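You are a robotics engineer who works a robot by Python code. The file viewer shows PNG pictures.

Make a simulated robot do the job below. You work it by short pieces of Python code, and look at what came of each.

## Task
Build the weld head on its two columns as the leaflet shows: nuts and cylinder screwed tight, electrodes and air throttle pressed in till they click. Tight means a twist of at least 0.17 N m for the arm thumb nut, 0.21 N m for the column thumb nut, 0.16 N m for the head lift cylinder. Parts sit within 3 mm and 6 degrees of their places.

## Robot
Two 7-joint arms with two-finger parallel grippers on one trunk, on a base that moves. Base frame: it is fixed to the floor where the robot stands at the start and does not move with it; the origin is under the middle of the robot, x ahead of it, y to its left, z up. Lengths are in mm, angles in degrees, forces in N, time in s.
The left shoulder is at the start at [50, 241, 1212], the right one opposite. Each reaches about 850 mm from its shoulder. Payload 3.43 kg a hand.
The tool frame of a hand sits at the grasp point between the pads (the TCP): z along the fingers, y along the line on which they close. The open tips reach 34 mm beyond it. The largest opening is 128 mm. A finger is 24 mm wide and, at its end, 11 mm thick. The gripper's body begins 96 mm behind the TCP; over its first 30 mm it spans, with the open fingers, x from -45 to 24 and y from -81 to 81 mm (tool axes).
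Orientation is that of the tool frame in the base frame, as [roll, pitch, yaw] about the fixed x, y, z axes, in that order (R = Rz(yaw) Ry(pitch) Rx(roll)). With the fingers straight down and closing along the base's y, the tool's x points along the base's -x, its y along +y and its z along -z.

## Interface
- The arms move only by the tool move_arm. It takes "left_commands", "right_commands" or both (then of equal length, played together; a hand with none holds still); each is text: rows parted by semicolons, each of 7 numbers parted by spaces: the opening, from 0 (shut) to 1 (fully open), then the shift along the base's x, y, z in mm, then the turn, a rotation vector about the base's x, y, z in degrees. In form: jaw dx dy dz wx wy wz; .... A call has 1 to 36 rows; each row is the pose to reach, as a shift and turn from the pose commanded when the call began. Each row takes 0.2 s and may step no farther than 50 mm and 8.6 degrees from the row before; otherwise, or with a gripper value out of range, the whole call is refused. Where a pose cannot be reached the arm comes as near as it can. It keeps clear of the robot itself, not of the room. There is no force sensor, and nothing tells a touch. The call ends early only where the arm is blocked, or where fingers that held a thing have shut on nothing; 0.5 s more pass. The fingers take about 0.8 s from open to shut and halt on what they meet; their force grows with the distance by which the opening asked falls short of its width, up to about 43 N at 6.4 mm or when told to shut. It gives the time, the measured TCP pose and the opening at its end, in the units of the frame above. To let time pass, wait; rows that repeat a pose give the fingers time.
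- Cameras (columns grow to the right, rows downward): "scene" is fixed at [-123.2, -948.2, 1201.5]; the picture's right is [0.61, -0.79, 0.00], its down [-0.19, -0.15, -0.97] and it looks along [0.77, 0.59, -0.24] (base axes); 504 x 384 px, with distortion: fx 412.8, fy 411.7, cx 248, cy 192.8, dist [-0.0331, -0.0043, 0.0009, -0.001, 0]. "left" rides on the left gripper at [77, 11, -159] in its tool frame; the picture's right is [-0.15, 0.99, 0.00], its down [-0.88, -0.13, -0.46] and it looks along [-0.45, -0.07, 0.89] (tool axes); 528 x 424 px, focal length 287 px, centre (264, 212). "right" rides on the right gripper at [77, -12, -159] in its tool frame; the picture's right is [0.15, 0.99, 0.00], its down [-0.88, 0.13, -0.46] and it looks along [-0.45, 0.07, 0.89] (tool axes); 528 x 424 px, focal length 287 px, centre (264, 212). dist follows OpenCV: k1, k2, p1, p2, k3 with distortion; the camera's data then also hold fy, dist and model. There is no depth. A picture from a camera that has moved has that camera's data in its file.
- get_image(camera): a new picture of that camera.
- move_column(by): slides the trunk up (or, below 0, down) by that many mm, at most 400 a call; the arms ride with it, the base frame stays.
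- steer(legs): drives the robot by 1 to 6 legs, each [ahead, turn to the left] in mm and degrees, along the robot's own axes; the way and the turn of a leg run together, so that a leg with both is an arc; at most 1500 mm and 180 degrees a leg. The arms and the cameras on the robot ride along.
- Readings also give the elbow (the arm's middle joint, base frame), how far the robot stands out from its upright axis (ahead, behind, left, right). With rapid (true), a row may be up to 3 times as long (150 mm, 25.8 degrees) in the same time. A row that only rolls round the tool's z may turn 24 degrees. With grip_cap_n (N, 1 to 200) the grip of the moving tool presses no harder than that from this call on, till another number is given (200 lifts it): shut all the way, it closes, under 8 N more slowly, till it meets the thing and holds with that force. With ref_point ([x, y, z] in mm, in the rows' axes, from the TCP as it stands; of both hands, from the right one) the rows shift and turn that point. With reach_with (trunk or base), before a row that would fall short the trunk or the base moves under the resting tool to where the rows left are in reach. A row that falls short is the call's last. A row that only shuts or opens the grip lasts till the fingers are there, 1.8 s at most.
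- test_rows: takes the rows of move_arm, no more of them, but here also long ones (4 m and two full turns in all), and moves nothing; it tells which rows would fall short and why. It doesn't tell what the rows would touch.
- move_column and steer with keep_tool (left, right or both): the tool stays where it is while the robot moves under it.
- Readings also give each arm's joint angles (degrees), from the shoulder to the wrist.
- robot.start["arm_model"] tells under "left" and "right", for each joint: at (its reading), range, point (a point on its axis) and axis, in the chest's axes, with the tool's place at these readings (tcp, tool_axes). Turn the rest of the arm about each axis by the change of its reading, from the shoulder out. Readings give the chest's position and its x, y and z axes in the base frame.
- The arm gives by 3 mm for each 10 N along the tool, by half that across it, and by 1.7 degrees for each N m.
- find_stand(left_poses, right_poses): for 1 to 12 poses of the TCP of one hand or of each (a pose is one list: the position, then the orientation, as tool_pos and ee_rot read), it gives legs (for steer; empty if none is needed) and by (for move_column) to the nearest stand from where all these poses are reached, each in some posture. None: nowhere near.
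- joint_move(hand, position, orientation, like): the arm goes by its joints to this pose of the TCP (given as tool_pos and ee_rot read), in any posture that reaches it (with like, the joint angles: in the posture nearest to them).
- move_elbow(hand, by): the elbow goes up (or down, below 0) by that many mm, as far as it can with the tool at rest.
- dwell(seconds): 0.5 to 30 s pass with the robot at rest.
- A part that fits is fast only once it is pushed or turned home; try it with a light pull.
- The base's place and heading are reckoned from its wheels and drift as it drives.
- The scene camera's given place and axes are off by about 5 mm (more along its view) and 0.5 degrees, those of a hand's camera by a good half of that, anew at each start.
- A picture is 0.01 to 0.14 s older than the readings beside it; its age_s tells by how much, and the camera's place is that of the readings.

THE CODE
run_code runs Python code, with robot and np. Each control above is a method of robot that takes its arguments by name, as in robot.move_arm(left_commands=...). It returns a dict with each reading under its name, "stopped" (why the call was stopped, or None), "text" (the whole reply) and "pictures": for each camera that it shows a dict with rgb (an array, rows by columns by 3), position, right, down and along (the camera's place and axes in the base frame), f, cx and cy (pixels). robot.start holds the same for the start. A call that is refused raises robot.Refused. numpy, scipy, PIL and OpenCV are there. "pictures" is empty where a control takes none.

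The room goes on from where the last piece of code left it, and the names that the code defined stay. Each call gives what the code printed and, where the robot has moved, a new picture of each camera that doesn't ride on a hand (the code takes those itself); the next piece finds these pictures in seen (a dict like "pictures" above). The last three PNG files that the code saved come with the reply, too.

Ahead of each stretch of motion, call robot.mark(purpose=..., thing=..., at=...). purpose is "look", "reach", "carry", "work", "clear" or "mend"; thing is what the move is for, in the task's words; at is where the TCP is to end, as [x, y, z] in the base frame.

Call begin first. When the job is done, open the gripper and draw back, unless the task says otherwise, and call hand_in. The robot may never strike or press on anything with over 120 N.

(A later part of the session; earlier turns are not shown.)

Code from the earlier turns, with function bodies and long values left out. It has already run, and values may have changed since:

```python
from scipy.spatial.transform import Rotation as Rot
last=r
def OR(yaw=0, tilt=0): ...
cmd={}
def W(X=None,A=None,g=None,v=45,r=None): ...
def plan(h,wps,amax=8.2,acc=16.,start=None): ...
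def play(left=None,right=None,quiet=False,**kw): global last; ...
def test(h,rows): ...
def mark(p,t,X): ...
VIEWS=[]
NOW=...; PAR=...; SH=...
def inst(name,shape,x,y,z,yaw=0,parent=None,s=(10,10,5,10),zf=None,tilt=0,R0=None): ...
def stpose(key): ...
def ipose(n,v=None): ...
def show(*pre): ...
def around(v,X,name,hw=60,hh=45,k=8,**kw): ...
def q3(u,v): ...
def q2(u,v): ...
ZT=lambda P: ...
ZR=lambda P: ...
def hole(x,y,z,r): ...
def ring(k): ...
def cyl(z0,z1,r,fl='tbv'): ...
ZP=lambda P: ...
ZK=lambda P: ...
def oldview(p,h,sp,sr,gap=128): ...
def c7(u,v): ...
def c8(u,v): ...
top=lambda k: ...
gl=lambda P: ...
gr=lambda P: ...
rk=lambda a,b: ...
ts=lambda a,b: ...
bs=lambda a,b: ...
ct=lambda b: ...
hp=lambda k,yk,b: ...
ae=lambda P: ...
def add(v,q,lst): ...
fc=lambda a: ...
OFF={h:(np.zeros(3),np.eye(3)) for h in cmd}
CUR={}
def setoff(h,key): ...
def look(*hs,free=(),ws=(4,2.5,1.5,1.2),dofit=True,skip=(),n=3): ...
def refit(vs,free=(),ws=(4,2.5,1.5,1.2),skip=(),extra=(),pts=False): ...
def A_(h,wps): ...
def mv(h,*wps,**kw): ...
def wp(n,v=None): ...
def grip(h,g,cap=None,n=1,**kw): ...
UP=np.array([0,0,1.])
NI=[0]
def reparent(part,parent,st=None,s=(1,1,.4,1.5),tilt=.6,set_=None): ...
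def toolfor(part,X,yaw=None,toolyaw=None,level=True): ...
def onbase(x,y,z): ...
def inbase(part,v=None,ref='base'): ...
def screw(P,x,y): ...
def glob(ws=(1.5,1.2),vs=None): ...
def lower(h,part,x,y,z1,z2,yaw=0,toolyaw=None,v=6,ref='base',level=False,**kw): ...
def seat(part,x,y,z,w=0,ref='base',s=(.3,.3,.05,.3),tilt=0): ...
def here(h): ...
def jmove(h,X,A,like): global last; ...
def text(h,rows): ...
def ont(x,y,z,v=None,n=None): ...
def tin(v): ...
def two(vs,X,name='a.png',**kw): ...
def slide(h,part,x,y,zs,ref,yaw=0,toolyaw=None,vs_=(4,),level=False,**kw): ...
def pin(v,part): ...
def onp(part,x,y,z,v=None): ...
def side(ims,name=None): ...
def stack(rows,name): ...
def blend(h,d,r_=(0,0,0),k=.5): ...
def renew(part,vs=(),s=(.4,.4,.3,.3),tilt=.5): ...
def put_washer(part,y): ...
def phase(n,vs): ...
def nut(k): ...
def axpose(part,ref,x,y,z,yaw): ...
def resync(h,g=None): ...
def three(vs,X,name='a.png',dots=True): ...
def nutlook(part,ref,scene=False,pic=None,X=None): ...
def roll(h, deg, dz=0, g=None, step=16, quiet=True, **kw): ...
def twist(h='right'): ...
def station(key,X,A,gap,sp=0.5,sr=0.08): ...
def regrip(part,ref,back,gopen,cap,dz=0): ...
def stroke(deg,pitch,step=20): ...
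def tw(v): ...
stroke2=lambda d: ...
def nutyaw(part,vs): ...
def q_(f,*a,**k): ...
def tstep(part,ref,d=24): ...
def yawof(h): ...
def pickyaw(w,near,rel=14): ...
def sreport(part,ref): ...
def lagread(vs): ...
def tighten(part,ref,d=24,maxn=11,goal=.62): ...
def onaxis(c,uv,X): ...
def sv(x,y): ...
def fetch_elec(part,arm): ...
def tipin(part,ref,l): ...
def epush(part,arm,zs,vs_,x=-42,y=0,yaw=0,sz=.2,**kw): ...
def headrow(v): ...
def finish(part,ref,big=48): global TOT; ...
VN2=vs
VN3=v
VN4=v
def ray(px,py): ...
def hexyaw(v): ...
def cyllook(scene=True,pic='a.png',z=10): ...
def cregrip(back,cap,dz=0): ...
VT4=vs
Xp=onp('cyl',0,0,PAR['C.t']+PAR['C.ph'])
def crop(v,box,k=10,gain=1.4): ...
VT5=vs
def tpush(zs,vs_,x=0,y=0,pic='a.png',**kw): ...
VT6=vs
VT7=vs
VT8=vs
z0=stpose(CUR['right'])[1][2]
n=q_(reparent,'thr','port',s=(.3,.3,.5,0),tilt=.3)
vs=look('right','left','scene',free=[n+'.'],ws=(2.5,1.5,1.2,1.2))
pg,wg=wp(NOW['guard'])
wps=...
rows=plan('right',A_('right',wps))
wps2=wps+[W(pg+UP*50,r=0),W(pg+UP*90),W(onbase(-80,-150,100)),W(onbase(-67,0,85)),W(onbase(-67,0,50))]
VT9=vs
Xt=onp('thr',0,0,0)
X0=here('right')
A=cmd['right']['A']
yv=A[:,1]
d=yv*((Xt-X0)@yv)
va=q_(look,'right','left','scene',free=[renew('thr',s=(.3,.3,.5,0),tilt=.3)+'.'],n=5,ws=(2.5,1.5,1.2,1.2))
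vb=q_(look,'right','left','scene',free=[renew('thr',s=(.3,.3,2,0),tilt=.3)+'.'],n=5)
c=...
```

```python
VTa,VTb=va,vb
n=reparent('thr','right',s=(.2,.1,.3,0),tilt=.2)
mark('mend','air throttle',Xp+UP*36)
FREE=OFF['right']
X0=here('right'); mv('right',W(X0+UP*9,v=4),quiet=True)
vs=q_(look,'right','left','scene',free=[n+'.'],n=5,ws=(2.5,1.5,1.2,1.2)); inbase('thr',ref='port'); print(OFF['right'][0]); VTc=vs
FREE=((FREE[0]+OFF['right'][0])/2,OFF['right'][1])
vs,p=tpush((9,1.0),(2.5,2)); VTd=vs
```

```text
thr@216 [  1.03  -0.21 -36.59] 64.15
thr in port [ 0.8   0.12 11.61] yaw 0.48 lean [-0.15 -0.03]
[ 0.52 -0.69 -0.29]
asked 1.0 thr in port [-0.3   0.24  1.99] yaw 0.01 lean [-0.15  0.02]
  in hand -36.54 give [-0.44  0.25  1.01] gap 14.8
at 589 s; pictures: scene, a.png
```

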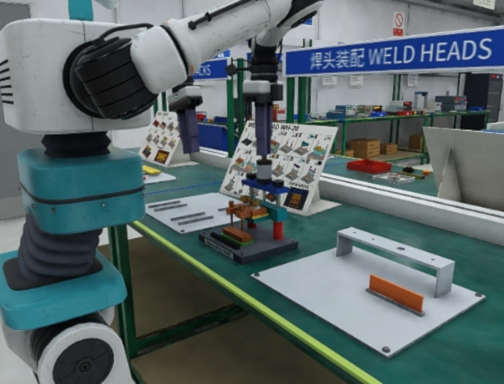

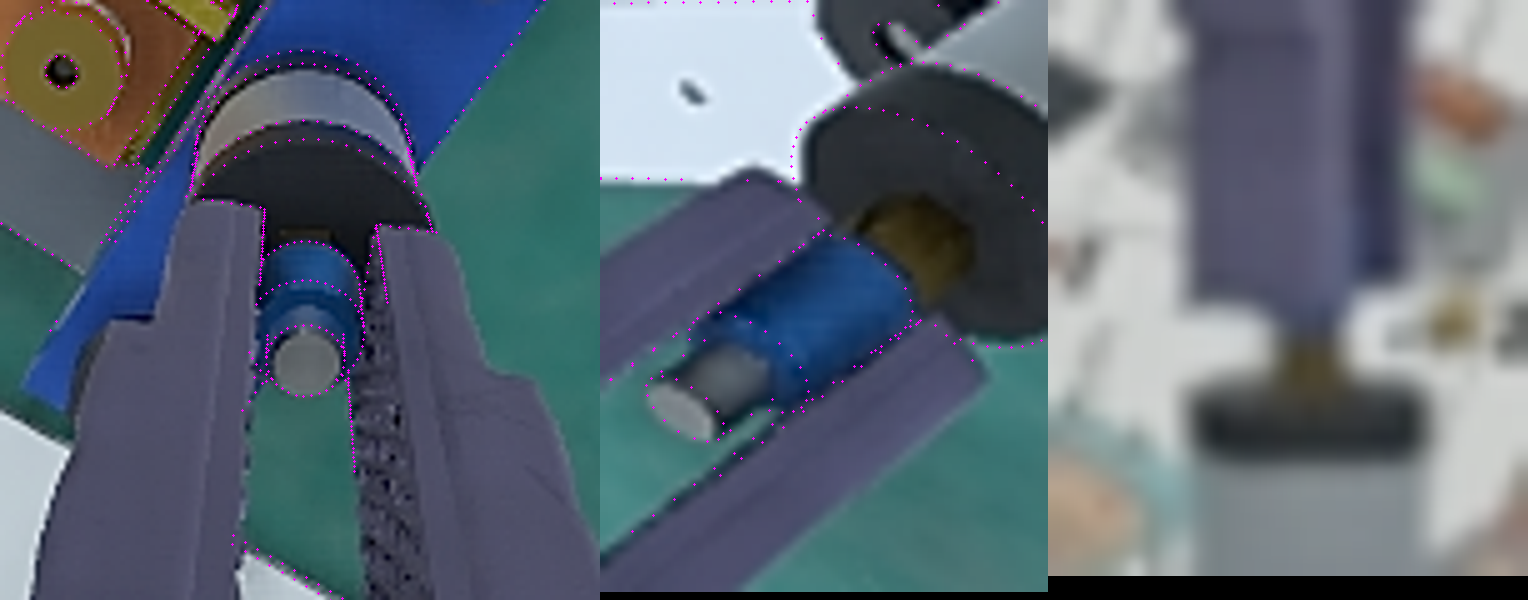

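```python
vs,p=tpush((-.3,),(1.5,),x=.2,y=-.1); VTe=vs
def rd(nm,V):
    v=V[0]; c=v['cmd']; R_,t=stpose(v['st']['right'])
    print(nm,'cmd',c['X'],'meas',v['meas'][0]-c['X'],'fk',v['fk'][0]-c['X'],'seen',t-c['X'],'gap',c['g'])
for nm,V in (('c',VTc),('d',VTd),('e',VTe)): rd(nm,V)
print('--- the electrodes, from the log')
for v in VIEWS:
    if v['h']=='right' and 'cmd' in v and 'st' in v and abs(v['cmd']['X'][0]-690)<8 and -180<v['cmd']['X'][1]<-110 and v['id']>150:
        e=[k for k in v['inst'] if k.startswith('elec')]
        rd(v['id'],[v]); print('      ',[(k,round(float(ipose(k,v)[1][2]),2)) for k in e])
```

```text
asked -0.3 thr in port [-0.13  0.2   1.08] yaw -0.02 lean [-0.15 -0.01]
  in hand -36.56 give [-0.51  0.32  1.4 ] gap 14.8
c cmd [ 775.99 -143.57 1088.42] meas [ 0.82 -1.35 -0.32] fk [ 1.07 -1.17  0.07] seen [ 0.52 -0.69 -0.29] gap 0.0
d cmd [ 775.53 -143.73 1077.6 ] meas [ 0.31 -0.74  1.1 ] fk [ 0.8  -0.82  0.47] seen [-0.15 -0.38  0.92] gap 0.0
e cmd [ 775.71 -143.84 1076.33] meas [ 0.56 -1.03  0.67] fk [ 0.36 -0.46  0.76] seen [-0.22 -0.32  1.31] gap 0.0
--- the electrodes, from the log
203 cmd [ 687.42 -167.38 1012.72] meas [-0.92 -0.23  0.58] fk [-0.39 -1.05 -0.39] seen [-0.37  0.09  0.52] gap 0.0
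       [('elec1@105', 977.56), ('elec2@t', 887.65)]
206 cmd [ 689.17 -167.69  961.16] meas [-1.86  0.85  0.74] fk [-0.98 -0.69 -0.43] seen [-0.4   0.05  0.9 ] gap 0.0
       [('elec1@106', 926.36), ('elec2@t', 887.65)]
209 cmd [ 689.68 -167.63  952.27] meas [ 0.33 -0.16  1.33] fk [0.57 1.18 0.7 ] seen [-0.12  0.27  1.12] gap 0.0
       [('elec1@108', 918.11), ('elec2@t', 887.65)]
212 cmd [ 689.99 -167.34  947.28] meas [-0.08 -0.48  6.22] fk [-1.44 -0.04  6.38] seen [-0.61  0.12  5.81] gap 0.0
       [('elec1@110', 918.56), ('elec2@t', 887.65)]
215 cmd [ 689.92 -167.61  955.05] meas [ 0.14 -0.38 -1.15] fk [-1.    1.09 -0.72] seen [-0.35  0.15 -1.54] gap 0.0
       [('elec1@112', 919.54), ('elec2@t', 887.65)]
222 cmd [ 688.56 -123.59 1013.15] meas [ 0.04 -0.61  0.45] fk [-0.25  0.11  0.87] seen [-0.18  0.16  0.36] gap 0.0
       [('elec1@114', 918.37), ('elec2@116', 977.4)]
225 cmd [ 690.32 -123.74  958.35] meas [-0.99 -0.13 -0.05] fk [-0.01 -0.19  0.54] seen [-0.42 -0.14  0.27] gap 0.0
       [('elec1@114', 918.27), ('elec2@117', 922.5)]
228 cmd [ 690.66 -123.51  954.26] meas [ 0.66 -0.69  1.74] fk [-0.9   0.19  2.02] seen [-0.4  -0.41  1.39] gap 0.0
       [('elec1@114', 918.2), ('elec2@119', 919.57)]
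231 cmd [ 690.81 -123.6   947.14] meas [-0.14  0.86  7.86] fk [-0.69  0.66  7.7 ] seen [-0.82  0.02  7.52] gap 0.0
       [('elec1@114', 918.09), ('elec2@121', 918.57)]
234 cmd [ 690.68 -123.57  955.25] meas [ 0.1   0.77 -0.05] fk [-0.21 -0.1  -0.43] seen [-0.51  0.01 -0.53] gap 0.0
       [('elec1@114', 918.2), ('elec2@123', 918.65)]
237 cmd [ 691.1  -123.58  943.66] meas [-0.53  0.82 11.24] fk [ 0.05  0.88 10.23] seen [-1.07  0.03 10.82] gap 0.0
       [('elec1@114', 918.05), ('elec2@125', 918.43)]
240 cmd [ 690.47 -123.56  955.88] meas [ 0.19  0.83 -0.68] fk [-0.06  0.52 -0.36] seen [-0.47 -0.   -1.07] gap 0.0
       [('elec1@114', 918.26), ('elec2@127', 918.77)]
at 590 s; pictures: scene, a.png
```

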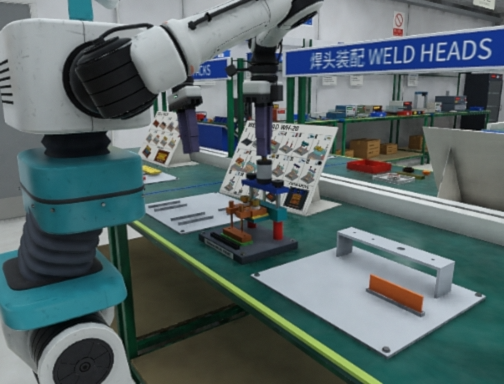

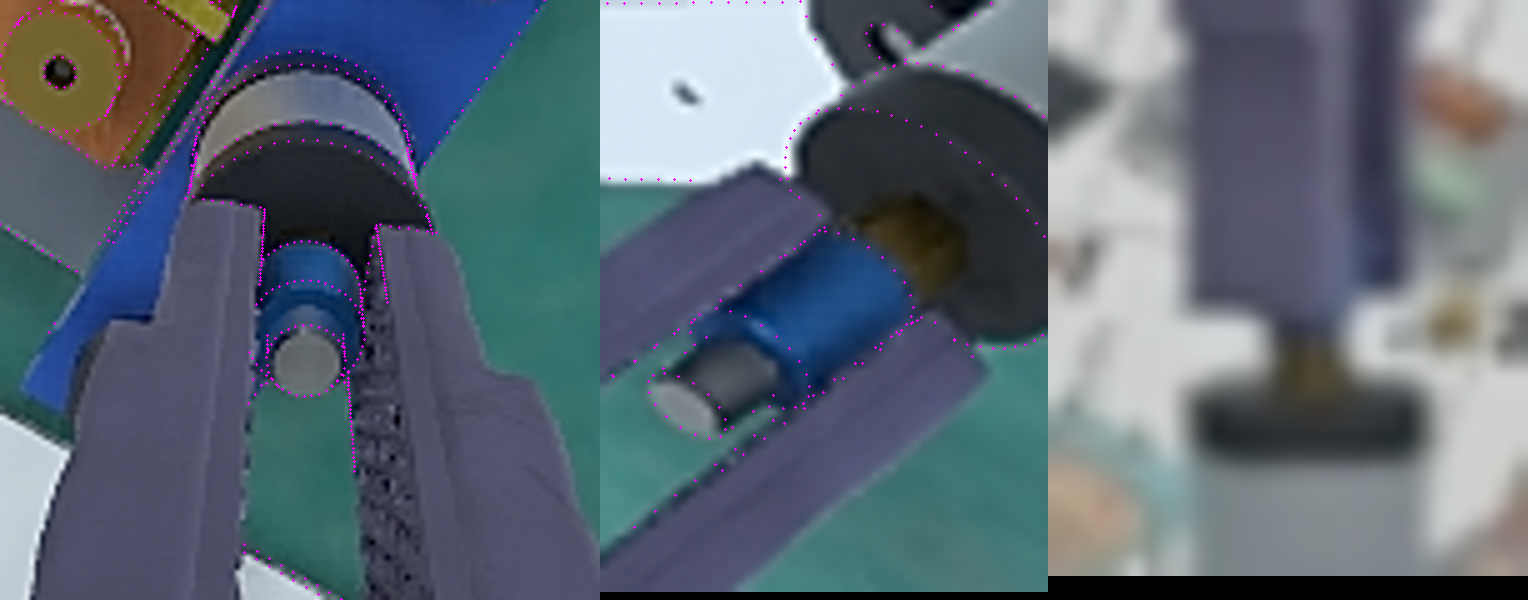

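```python
mark('work','air throttle',Xp+UP*37)
vs,p=tpush((-5.5,),(1.5,),x=.3,y=-.1); VTf=vs; rd('press',vs)
vs,p=tpush((1.75,),(1.8,),x=.3,y=-.1); VTg=vs; rd('pull',vs)
```

```text
asked -5.5 thr in port [0.04 0.15 0.65] yaw -0.03 lean [-0.24 -0.06]
  in hand -36.55 give [-0.45  0.25  6.13] gap 14.8
press cmd [ 775.78 -143.83 1071.15] meas [ 0.4  -1.07  5.85] fk [0.47 0.57 6.43] seen [-0.16 -0.38  6.04] gap 0.0
asked 1.75 thr in port [0.13 0.1  0.61] yaw -0.02 lean [-0.02  0.03]
  in hand -36.56 give [-0.22  0.25 -1.14] gap 14.8
pull cmd [ 775.79 -143.82 1078.38] meas [ 0.58 -1.02 -1.38] fk [ 0.73 -0.39 -0.6 ] seen [ 0.07 -0.38 -1.23] gap 0.0
at 592 s; pictures: scene, a.png
```

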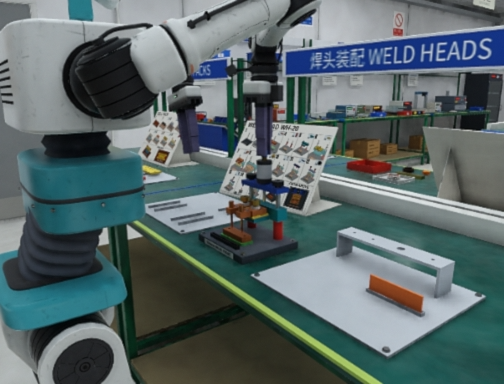

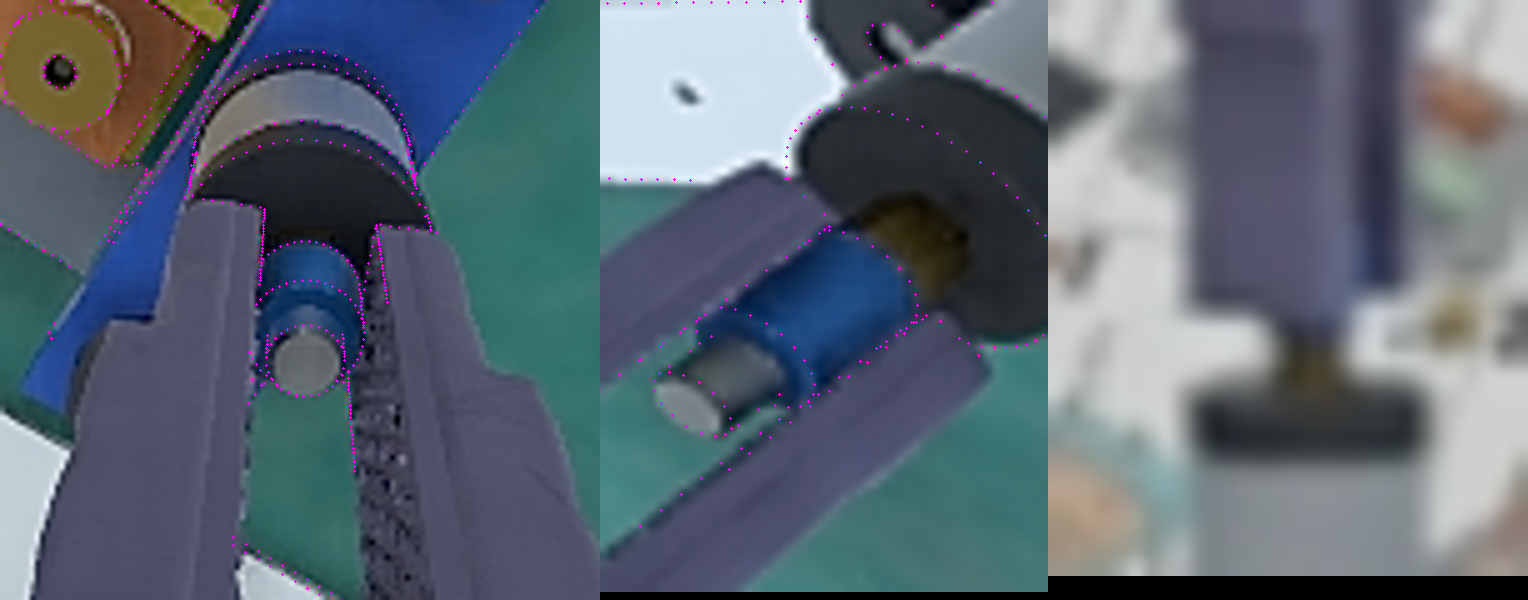

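```python
vs,p=tpush((-10,),(2.5,),x=.3,y=-.1,grip_cap_n=42); VTh=vs; rd('press',vs)
for nm,V in (('press 20',VTf),('pull',VTg),('press 35',VTh)): print(nm,stpose(V[0]['st']['right'])[1])
```

```text
asked -10 thr in port [0.05 0.11 0.52] yaw -0.04 lean [-0.24 -0.03]
  in hand -36.59 give [-0.47  0.2  10.55] gap 14.3
press cmd [ 775.81 -143.82 1066.64] meas [ 0.37 -1.08 10.36] fk [-0.37 -0.95 10.33] seen [-0.18 -0.44 10.46] gap 0.0
press 20 [ 775.62 -144.22 1077.19]
pull [ 775.86 -144.2  1077.15]
press 35 [ 775.63 -144.26 1077.1 ]
at 593 s; pictures: scene, a.png
```

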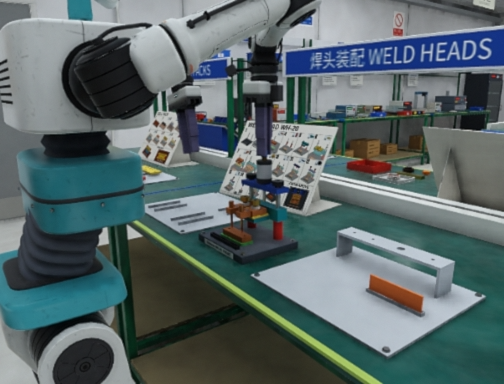

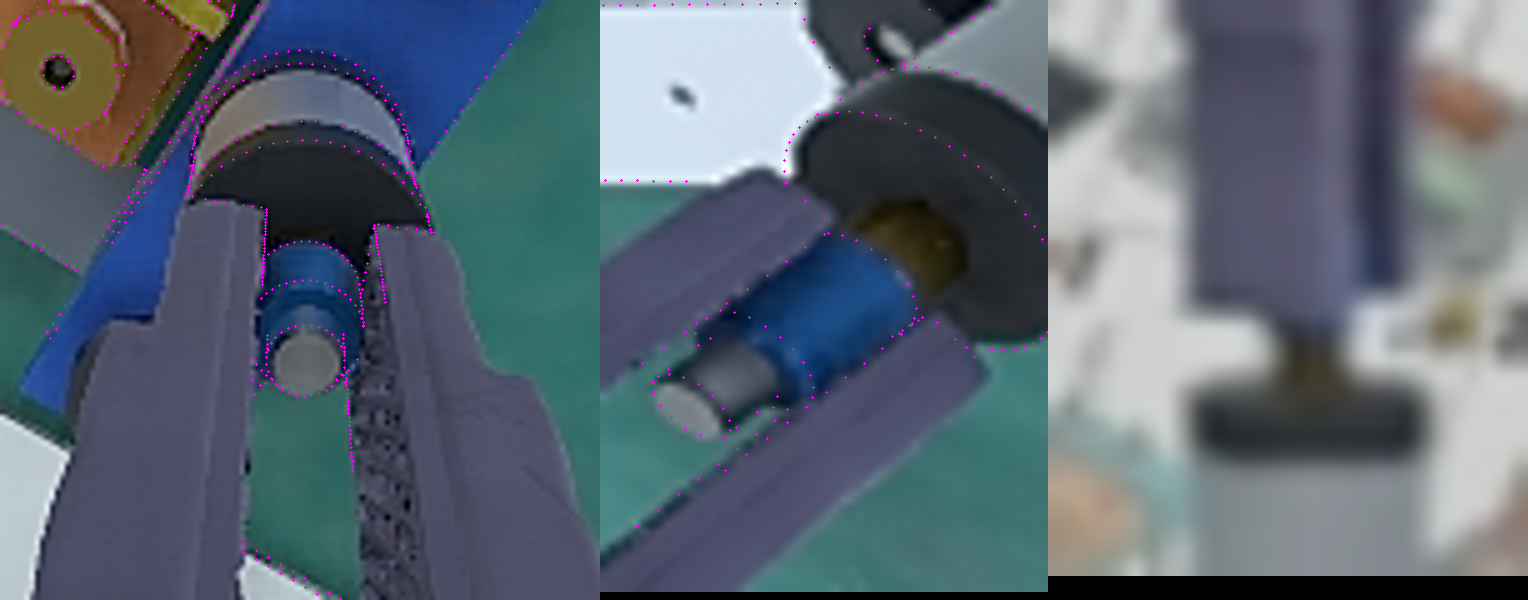

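```python
vs,p=tpush((0,2.35),(3,1),x=.3,y=-.1); VTi=vs; rd('pull',vs)
if p[2]<1.1:
    vs,p=tpush((3.2,),(1,),x=.3,y=-.1); VTj=vs; rd('pull',vs)
```

```text
asked 2.35 thr in port [0.15 0.15 0.64] yaw -0.01 lean [-0.04  0.02]
  in hand -36.52 give [-0.2   0.26 -1.78] gap 14.3
pull cmd [ 775.79 -143.84 1079.02] meas [ 0.68 -0.97 -2.02] fk [ 1.03  0.27 -1.94] seen [ 0.09 -0.37 -1.87] gap 0.0
asked 3.2 thr in port [0.12 0.15 0.71] yaw -0.01 lean [0.01 0.07]
  in hand -36.55 give [-0.2   0.35 -2.46] gap 14.3
pull cmd [ 775.79 -143.86 1079.8 ] meas [ 0.67 -0.95 -2.8 ] fk [ 1.09  0.07 -2.62] seen [ 0.1  -0.28 -2.55] gap 0.0
at 595 s; pictures: scene, a.png
```

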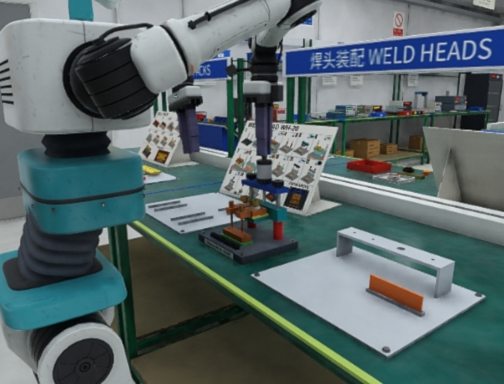

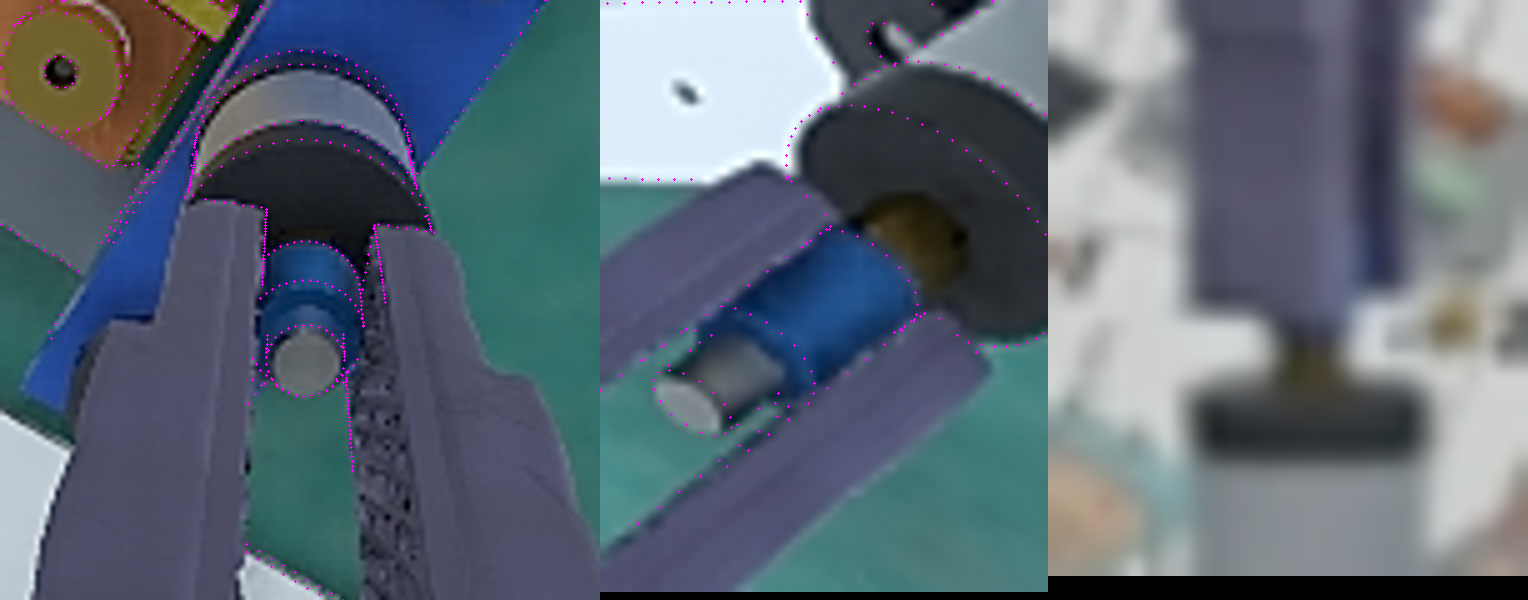

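```python
vs,p=tpush((4.2,),(1,),x=.3,y=-.1); VTk=vs; rd('pull',vs)
for nm,V in (('press 35',VTh),('i',VTi),('j',VTj),('k',VTk)): print(nm,stpose(V[0]['st']['right'])[1])
```

```text
asked 4.2 thr in port [0.5  0.3  4.59] yaw -0.04 lean [-0.03  0.05]
  in hand -36.57 give [0.09 0.42 0.41] gap 14.3
pull cmd [ 775.81 -143.83 1080.83] meas [ 0.61 -0.47  0.47] fk [ 0.86  0.23 -0.56] seen [ 0.38 -0.22  0.32] gap 0.0
press 35 [ 775.63 -144.26 1077.1 ]
i [ 775.88 -144.21 1077.15]
j [ 775.89 -144.14 1077.25]
k [ 776.18 -144.05 1081.15]
at 596 s; pictures: scene, a.png
```

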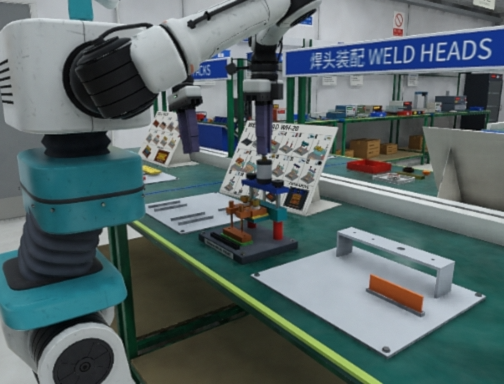

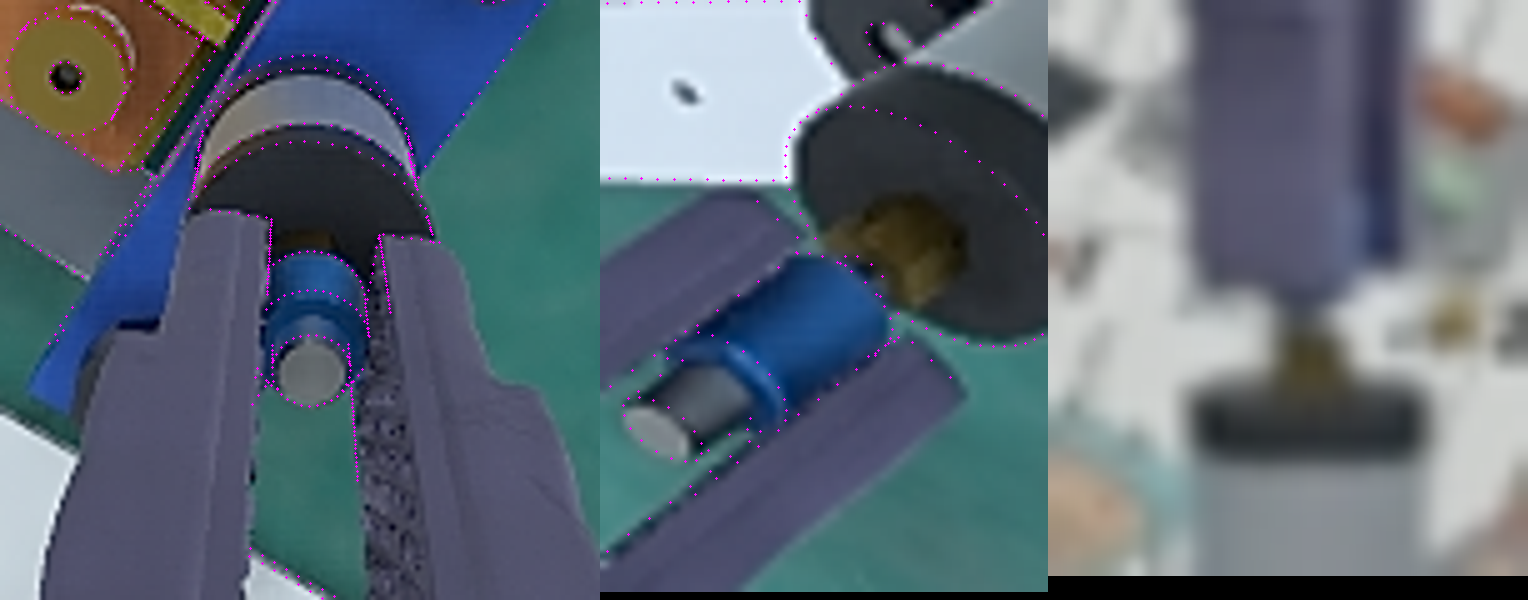

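```python
mark('mend','air throttle',Xp+UP*37)
vs,p=tpush((11.5,),(4,),x=0,y=-.2,grip_cap_n=30)
mark('work','air throttle',Xp+UP*37)
assert np.hypot(p[0]-.1,p[1]-.1)<.9
vs,p=tpush((3,-5.5),(2.5,1.8),x=.25,y=-.15); VTl=vs; rd('press',vs)
assert p[2]<1
vs,p=tpush((0,1.95),(2.5,1),x=.25,y=-.15); VTm=vs; rd('pull',vs)
for nm,V in (('press',VTl),('pull',VTm)): print(nm,stpose(V[0]['st']['right'])[1])
```

```text
asked 11.5 thr in port [-0.13  0.65 11.14] yaw -0.02 lean [-0.08 -0.03]
  in hand -36.63 give [-0.19  0.9  -0.3 ] gap 14.7
asked -5.5 thr in port [0.11 0.01 0.45] yaw -0.02 lean [-0.19 -0.05]
  in hand -36.80 give [-0.31  0.18  6.12] gap 14.7
press cmd [ 775.7  -143.85 1071.21] meas [ 0.31 -1.52  7.29] fk [-0.3  -0.5   5.69] seen [-0.02 -0.46  6.03] gap 0.0
asked 1.95 thr in port [0.14 0.06 0.52] yaw -0.01 lean [-0.03  0.05]
  in hand -36.71 give [-0.17  0.28 -1.53] gap 14.7
pull cmd [ 775.68 -143.82 1078.84] meas [ 0.52 -1.49 -0.34] fk [ 0.61  0.68 -1.1 ] seen [ 0.12 -0.35 -1.62] gap 0.0
press [ 775.68 -144.3  1077.24]
pull [ 775.8  -144.18 1077.22]
at 600 s; pictures: scene, a.png
```

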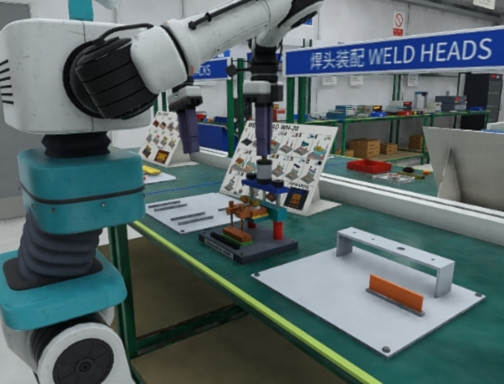

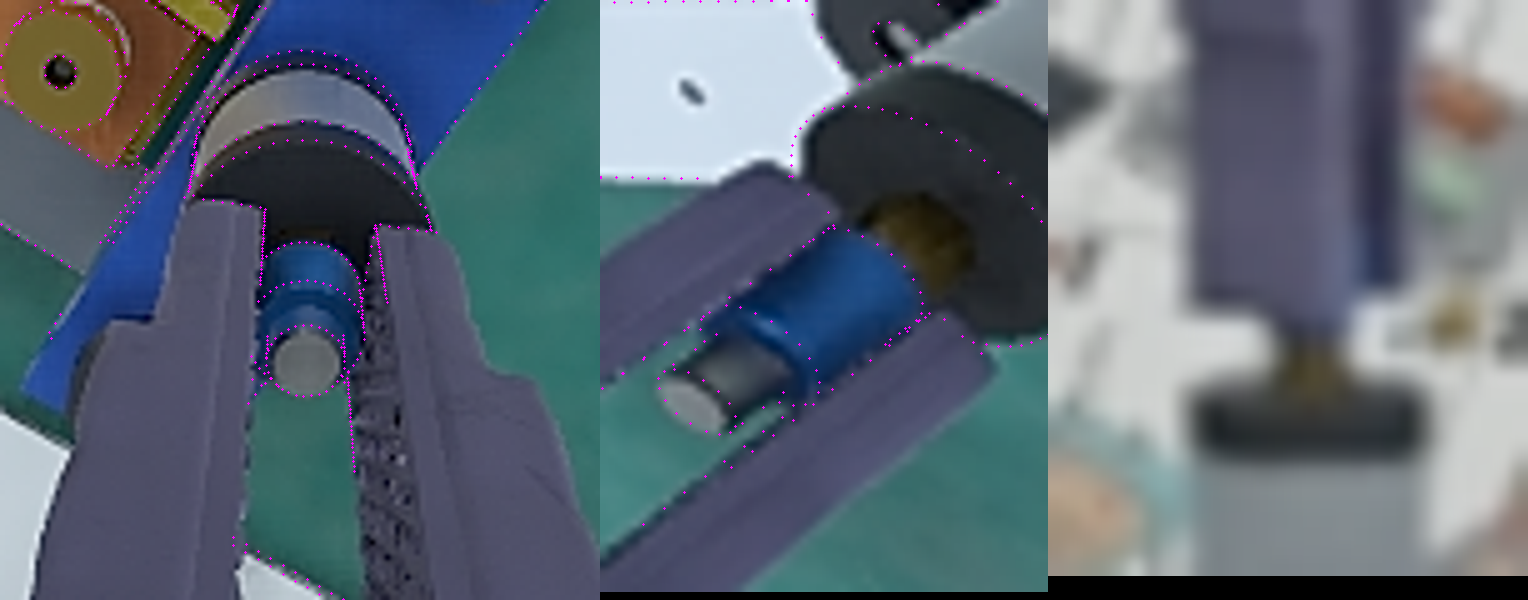

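```python
mark('clear','air throttle',here('right')+UP*35)
c=cmd['right']; play(right=[(c['X']-UP*2.1,c['A'],0),(c['X']-UP*2.1,c['A'],30)],quiet=True)
NI[0]+=1; n='thr@%d'%NI[0]; inst(n,'thr',.1,.1,.5,0,parent='port',s=(.3,.3,.7,0),tilt=.3)
vs=look('right','left','scene',free=[n+'.'],ws=(2.5,1.5,1.2,1.2),n=5); VTn=vs
pg,wg=wp(NOW['guard']); X0=here('right')
wps=[W(X0+UP*36,v=20,r=10),W([774,-215,1112],OR(-50),g=50,r=30),W([760,-490,950],OR(-5),g=124,r=40),W(pg+UP*(50+38),OR(0))]
rows=plan('right',A_('right',wps)); test('right',rows)
three(vs,Xp+UP*5)
```

```text
view 469 right
view 470 left
fit 469:881/0.21 470:1308/0.19 471:627/0.13
right actual [ 776.   -144.25 1077.42] off [ 0.33 -0.43  0.69] [-0.03 -0.05  0.02] vs prior [-0.33  0.13 -0.46] [-0.02  0.03  0.01]
left actual [ 704.4   110.37 1059.66] off [-0.17  0.1  -0.56] [-0.08 -0.17 -0.08] vs prior [ 0.01 -0.65  0.4 ] [-0.01  0.01 -0.  ]
thr@228. x=0.12(0.09) y=0.09(0.12) z=0.55(0.14) rx=0.01(0.24) ry=0.02(0.24)
right 15 every row is in reach
at 601 s; pictures: scene, a.png
```

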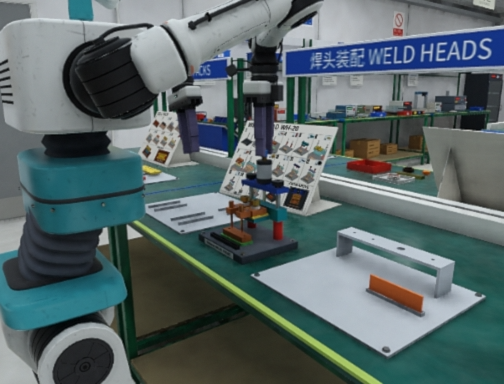

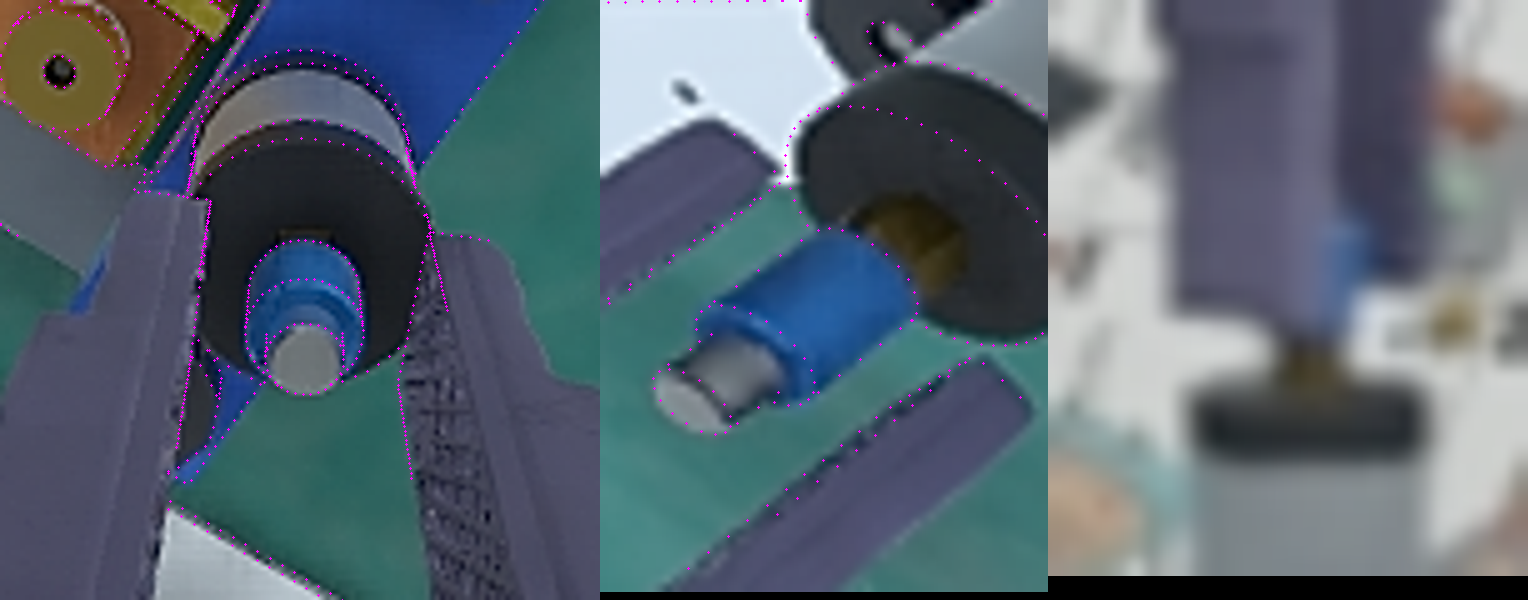

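```python
mark('reach','guard',pg+UP*50)
play(right=rows)
n=renew('guard',s=(1,1,.1,1),tilt=1.5)
vs=look('right','left','scene',free=[n+'.'],n=5); VG1=vs
old='guard@t'; ex=[VN2[0],VN3,VN4]
for v in ex: v['inst']=[n if k==old else k for k in v['inst']]
refit(vs,[n+'.','D.'],ws=(2,1.5,1.2,1.2),extra=ex)
side([around(vs[0],pg+UP*20,None,170,75,4,gain=1.1)],'a.png')
side([around(vs[1],onbase(-67,0,9),None,70,50,8,gain=2.2,dots=False)],'b.png')
```

```text
right cmd [ 756.49 -554.24  912.59] err [0.65 0.3  0.31] fk [0.73 1.35 0.03] rot [-0.03  0.25 -0.08] gap 124.4 q [ 105.   67. -122.   92.   96.  -72.   23.] chest [ 300.3  -124.75 1218.3 ]
view 472 right
view 473 left
fit 472:426/0.19 473:1327/0.19 474:570/0.14
right actual [ 757.03 -553.99  912.83] off [0.53 0.24 0.24] [-0.02  0.25 -0.15] vs prior [ 0.38 -0.68  0.13] [ 0.   -0.01 -0.07]
left actual [ 704.6   110.33 1059.4 ] off [ 0.03  0.07 -0.82] [-0.09 -0.15 -0.07] vs prior [ 0.15 -0.56  0.24] [0.01 0.04 0.01]
guard@229. x=756.78(0.31) y=-554.59(0.17) z=0.00(0.10) w=-0.11(0.18) rx=-0.33(0.45) ry=-0.04(0.47)
fit 472:426/0.19 473:1327/0.19 474:571/0.14 307:393/0.23 309:406/0.24 310:402/0.20
right actual [ 757.02 -554.09  912.79] off [0.53 0.15 0.2 ] [ 0.    0.24 -0.12] vs prior [ 0.38 -0.78  0.09] [ 0.02 -0.01 -0.05]
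left actual [ 704.6   110.33 1059.4 ] off [ 0.03  0.06 -0.82] [-0.09 -0.15 -0.07] vs prior [ 0.15 -0.56  0.24] [0.01 0.04 0.01]
guard@229. x=757.00(0.09) y=-554.64(0.08) z=0.00(0.10) w=0.00(0.03) rx=-0.04(0.23) ry=-0.41(0.14)
D. hx=1.71(0.03) hy=54.74(0.10) t=36.22(0.29)
at 604 s; pictures: scene, a.png, b.png
```

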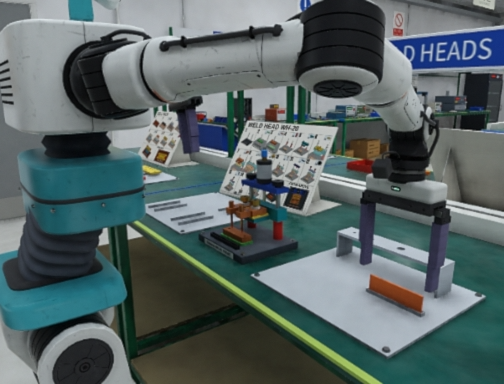

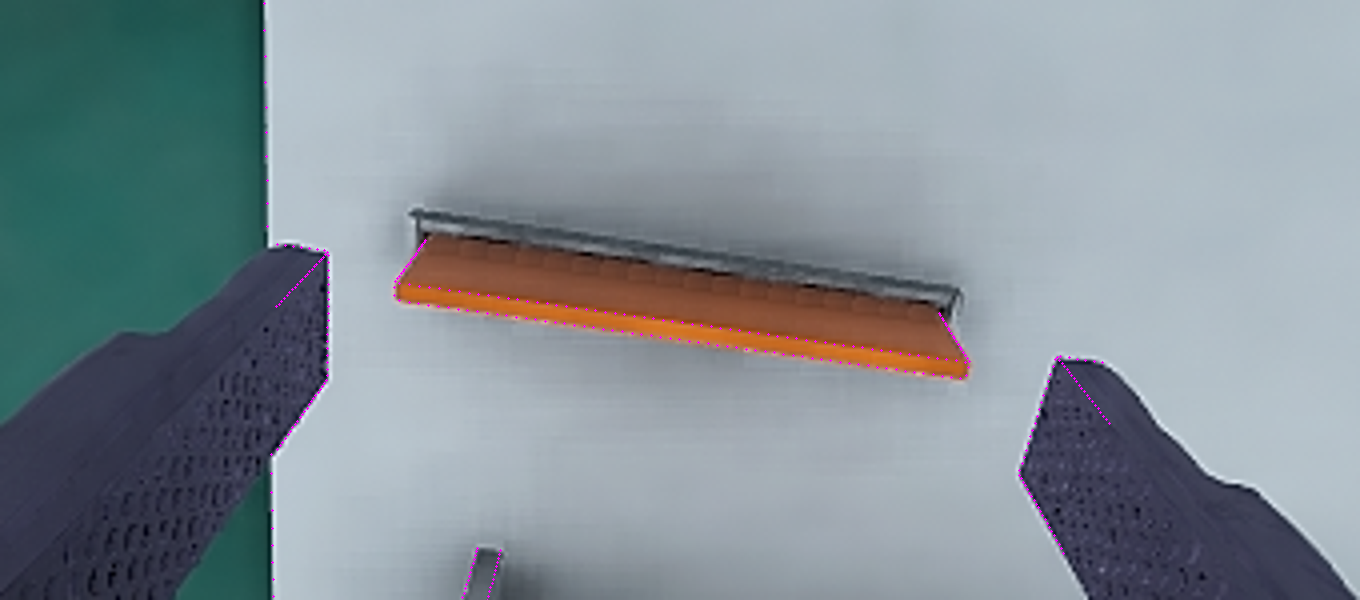

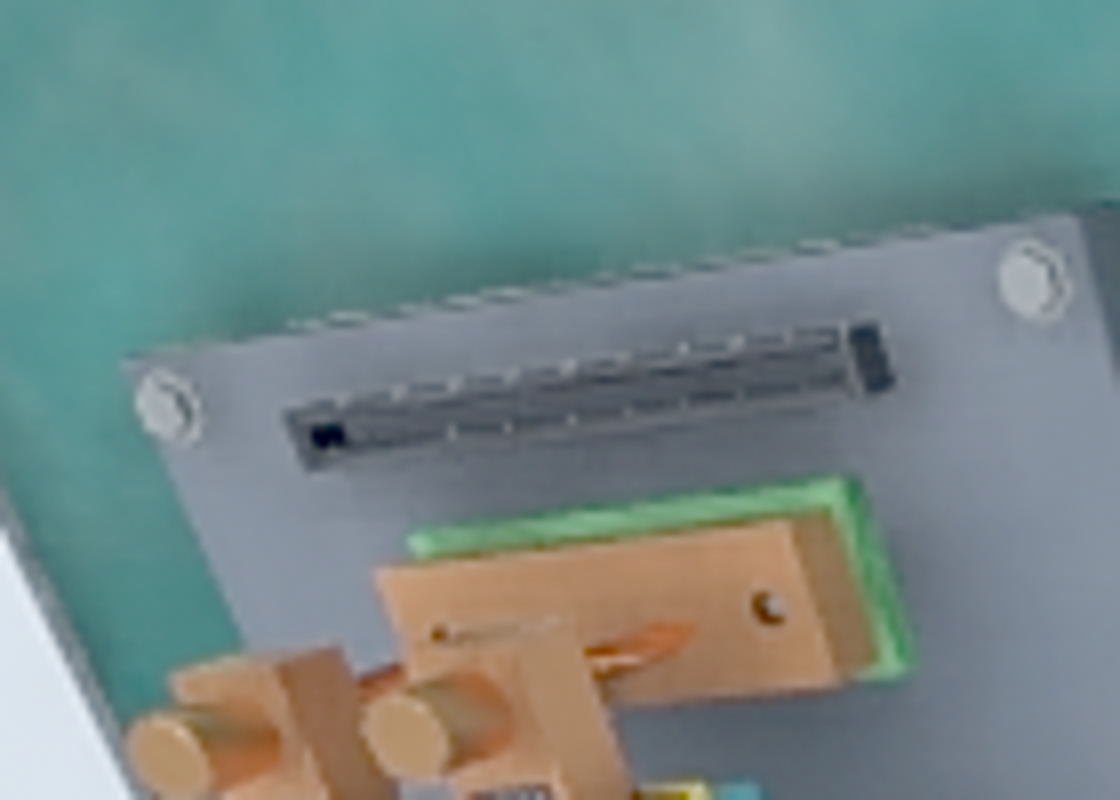

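```python
pg,wg=wp(NOW['guard']); blend('right',(.2,0,0),(0,0.15,-.05),k=.4)
mv('right',W(pg+UP*74+[-.2,0,0],OR(wg),v=16,r=3),W(pg+UP*49+[-.2,0,0],v=12))
grip('right',0,cap=25)
n=renew('guard',s=(.7,.7,.2,.5),tilt=1.5)
v=look('right',free=[n+'.']); VG2=v
n=reparent('guard','right',s=(.5,.3,.4,.4),tilt=1)
mark('carry','guard',onbase(-67,0,49))
X0=here('right'); mv('right',W(X0+UP*12,v=5,r=1),W(X0+UP*22,v=10))
SH['guard']=lambda P:[('b',0,0,0,P['D.t'],P['D.hx'],P['D.hy'],'tbv'),]
vs=look('right','scene',free=[n+'.'],n=5); VG3=vs
side([around(vs[0],onp('guard',0,0,10),None,170,75,4,gain=1.1)],'a.png')
```

```text
right cmd [ 756.4  -554.73  874.15] err [-0.16 -1.05  0.45] fk [0.96 1.06 0.38] rot [ 0.1 -0.2 -0.1] gap 124.4 q [ 100.   66. -123.   90.   94.  -66.   23.] chest [ 300.33 -124.85 1218.3 ]
right cmd [ 756.4  -554.73  874.15] err [-0.26 -1.08  0.45] fk [0.85 1.39 0.28] rot [ 0.1 -0.2  0.3] gap 108.8 q [  99.   66. -122.   90.   94.  -66.   22.] chest [ 300.2  -124.78 1218.3 ]
view 475 right
fit 475:308/0.23
right actual [ 756.46 -554.5   874.15] off [ 0.06  0.24 -0.  ] [ 0.08 -0.21  0.07] vs prior [-0.08 -0.53 -0.04] [ 0.    0.   -0.11]
guard@230. x=756.88(0.46) y=-554.66(0.21) z=0.01(0.20) w=-0.02(0.28) rx=0.17(0.60) ry=0.03(0.61)
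guard@231 [  0.06  -0.23 -48.87] -0.19
right cmd [ 756.4  -554.73  896.15] err [-0.68 -0.06  0.25] fk [0.18 0.84 0.96] rot [ 0.1 -0.3  0.3] gap 108.8 q [ 102.   68. -121.   92.   94.  -69.   22.] chest [ 300.2  -124.78 1218.3 ]
view 476 right
fit 476:408/0.21 477:596/0.14
right actual [ 755.98 -554.76  896.51] off [-0.43 -0.03  0.35] [ 0.06 -0.24  0.03] vs prior [ 0.32 -0.28 -0.32] [-0.04  0.01 -0.18]
guard@231. x=0.23(0.10) y=-0.12(0.09) z=-48.77(0.22) w=-0.09(0.15) rx=0.22(0.33) ry=0.18(0.20)
at 608 s; pictures: scene, a.png
```

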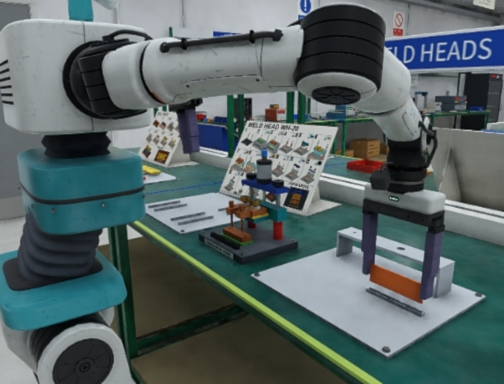

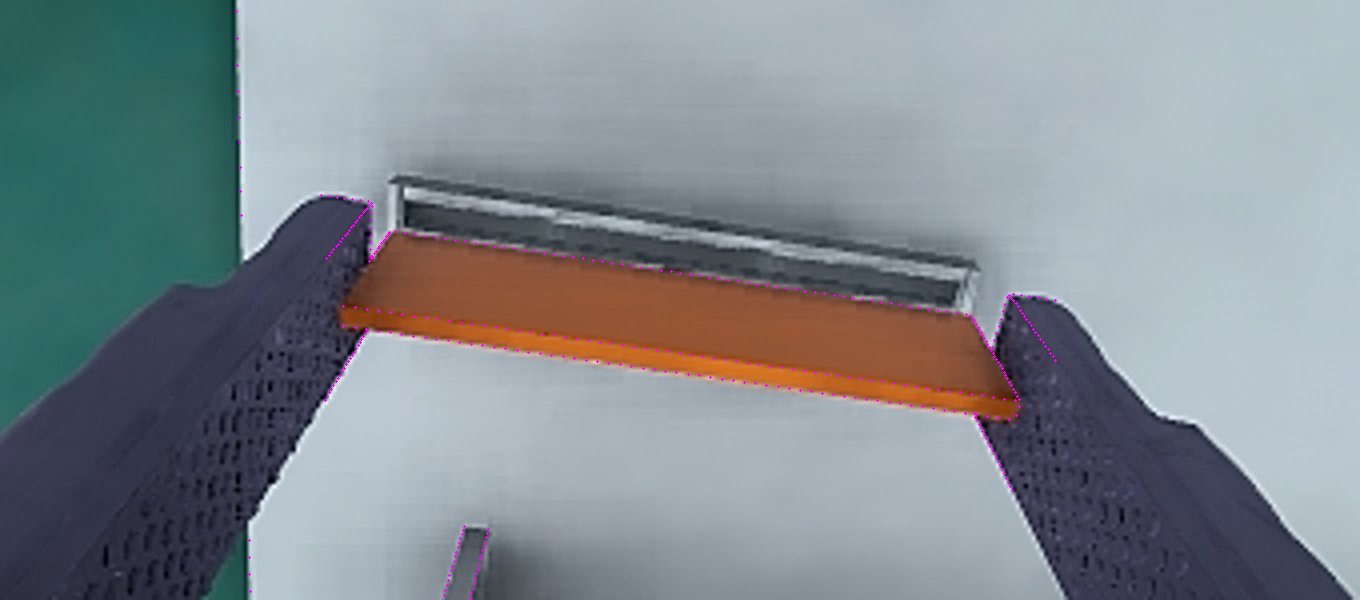

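```python
blend('right',(-.2,0,.3),(0,0,0),k=.7)
T,A=toolfor('guard',onbase(-67.05,0,16),wp('base')[1],None,False); print(T)
wps=[W([742,-530,922],v=30,r=14),W([648,-345,922],A,v=30,r=45),W([T[0]-3,T[1]-14,917],v=30,r=10),W(T,A,v=9)]
rows=plan('right',A_('right',wps),acc=10); test('right',rows)
play(right=rows)
def glook(pic='a.png'):
    n=renew('guard',s=(.3,.2,.4,.2),tilt=.5)
    vs=q_(look,'right','left','scene',free=[n+'.'],n=5); p=inbase('guard'); show(n+'.'); print(OFF['right'][0],last['right_finger_gap'])
    X=onbase(-67,0,12)
    stack([around(vs[0],X,None,170,60,4,gain=1.8),around(vs[1],X,None,85,35,8,gain=1.6)],pic); return vs,p
vs,p=glook(); VG4=vs
```

```text
[ 654.27 -144.83  904.55]
right 20 every row is in reach
right cmd [ 654.54 -144.82  904.23] err [-0.48  1.59  0.17] fk [ 0.24  1.7  -0.03] rot [0.32 0.03 0.06] gap 108.8 q [  96.   15. -111.  110.   89.  -70.   94.] chest [ 300.27 -124.66 1218.5 ]
guard in base [-67.05   0.25  15.45] yaw -0.11 lean [ 0.56 -0.27]
guard@232. x=0.03(0.11) y=-0.25(0.09) z=-48.75(0.23) w=-0.20(0.13) rx=0.11(0.31) ry=0.49(0.18)
[-0.02  0.25 -0.25] 108.8
Traceback (most recent call last):
  File "code161", line 12, in <module>
    vs,p=glook(); VG4=vs
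         ~~~~~^^
  File "code161", line 11, in glook
    stack([around(vs[0],X,None,170,60,4,gain=1.8),around(vs[1],X,None,85,35,8,gain=1.6)],pic); return vs,p
    ~~~~~^^^^^^^^^^^^^^^^^^^^^^^^^^^^^^^^^^^^^^^^^^^^^^^^^^^^^^^^^^^^^^^^^^^^^^^^^^^^^^^^^^^^
  File "code45", line 8, in stack
    ims=[side(r_) for r_ in rows]
         ~~~~^^^^
TypeError: 'Image' object is not iterable
at 612 s; pictures: scene
```

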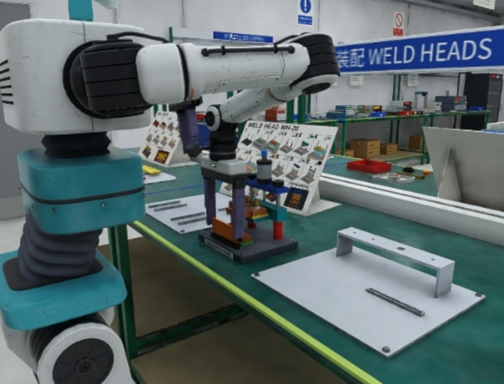

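```python
def glook(pic='a.png'):
    n=renew('guard',s=(.3,.2,.4,.2),tilt=.5)
    vs=q_(look,'right','left','scene',free=[n+'.'],n=5); p=inbase('guard'); show(n+'.'); print(OFF['right'][0],last['right_finger_gap'])
    X=onbase(-67,0,12)
    stack([[around(vs[0],X,None,170,60,4,gain=1.8)],[around(vs[1],X,None,85,35,8,gain=1.6)]],pic); return vs,p
vs,p=glook(); VG4=vs
```

```text
guard in base [-67.1    0.22  15.46] yaw -0.16 lean [ 0.64 -0.13]
guard@233. x=-0.02(0.11) y=-0.29(0.09) z=-48.74(0.23) w=-0.26(0.13) rx=-0.03(0.31) ry=0.57(0.18)
[-0.02  0.25 -0.25] 108.8
at 612 s; pictures: a.png
```

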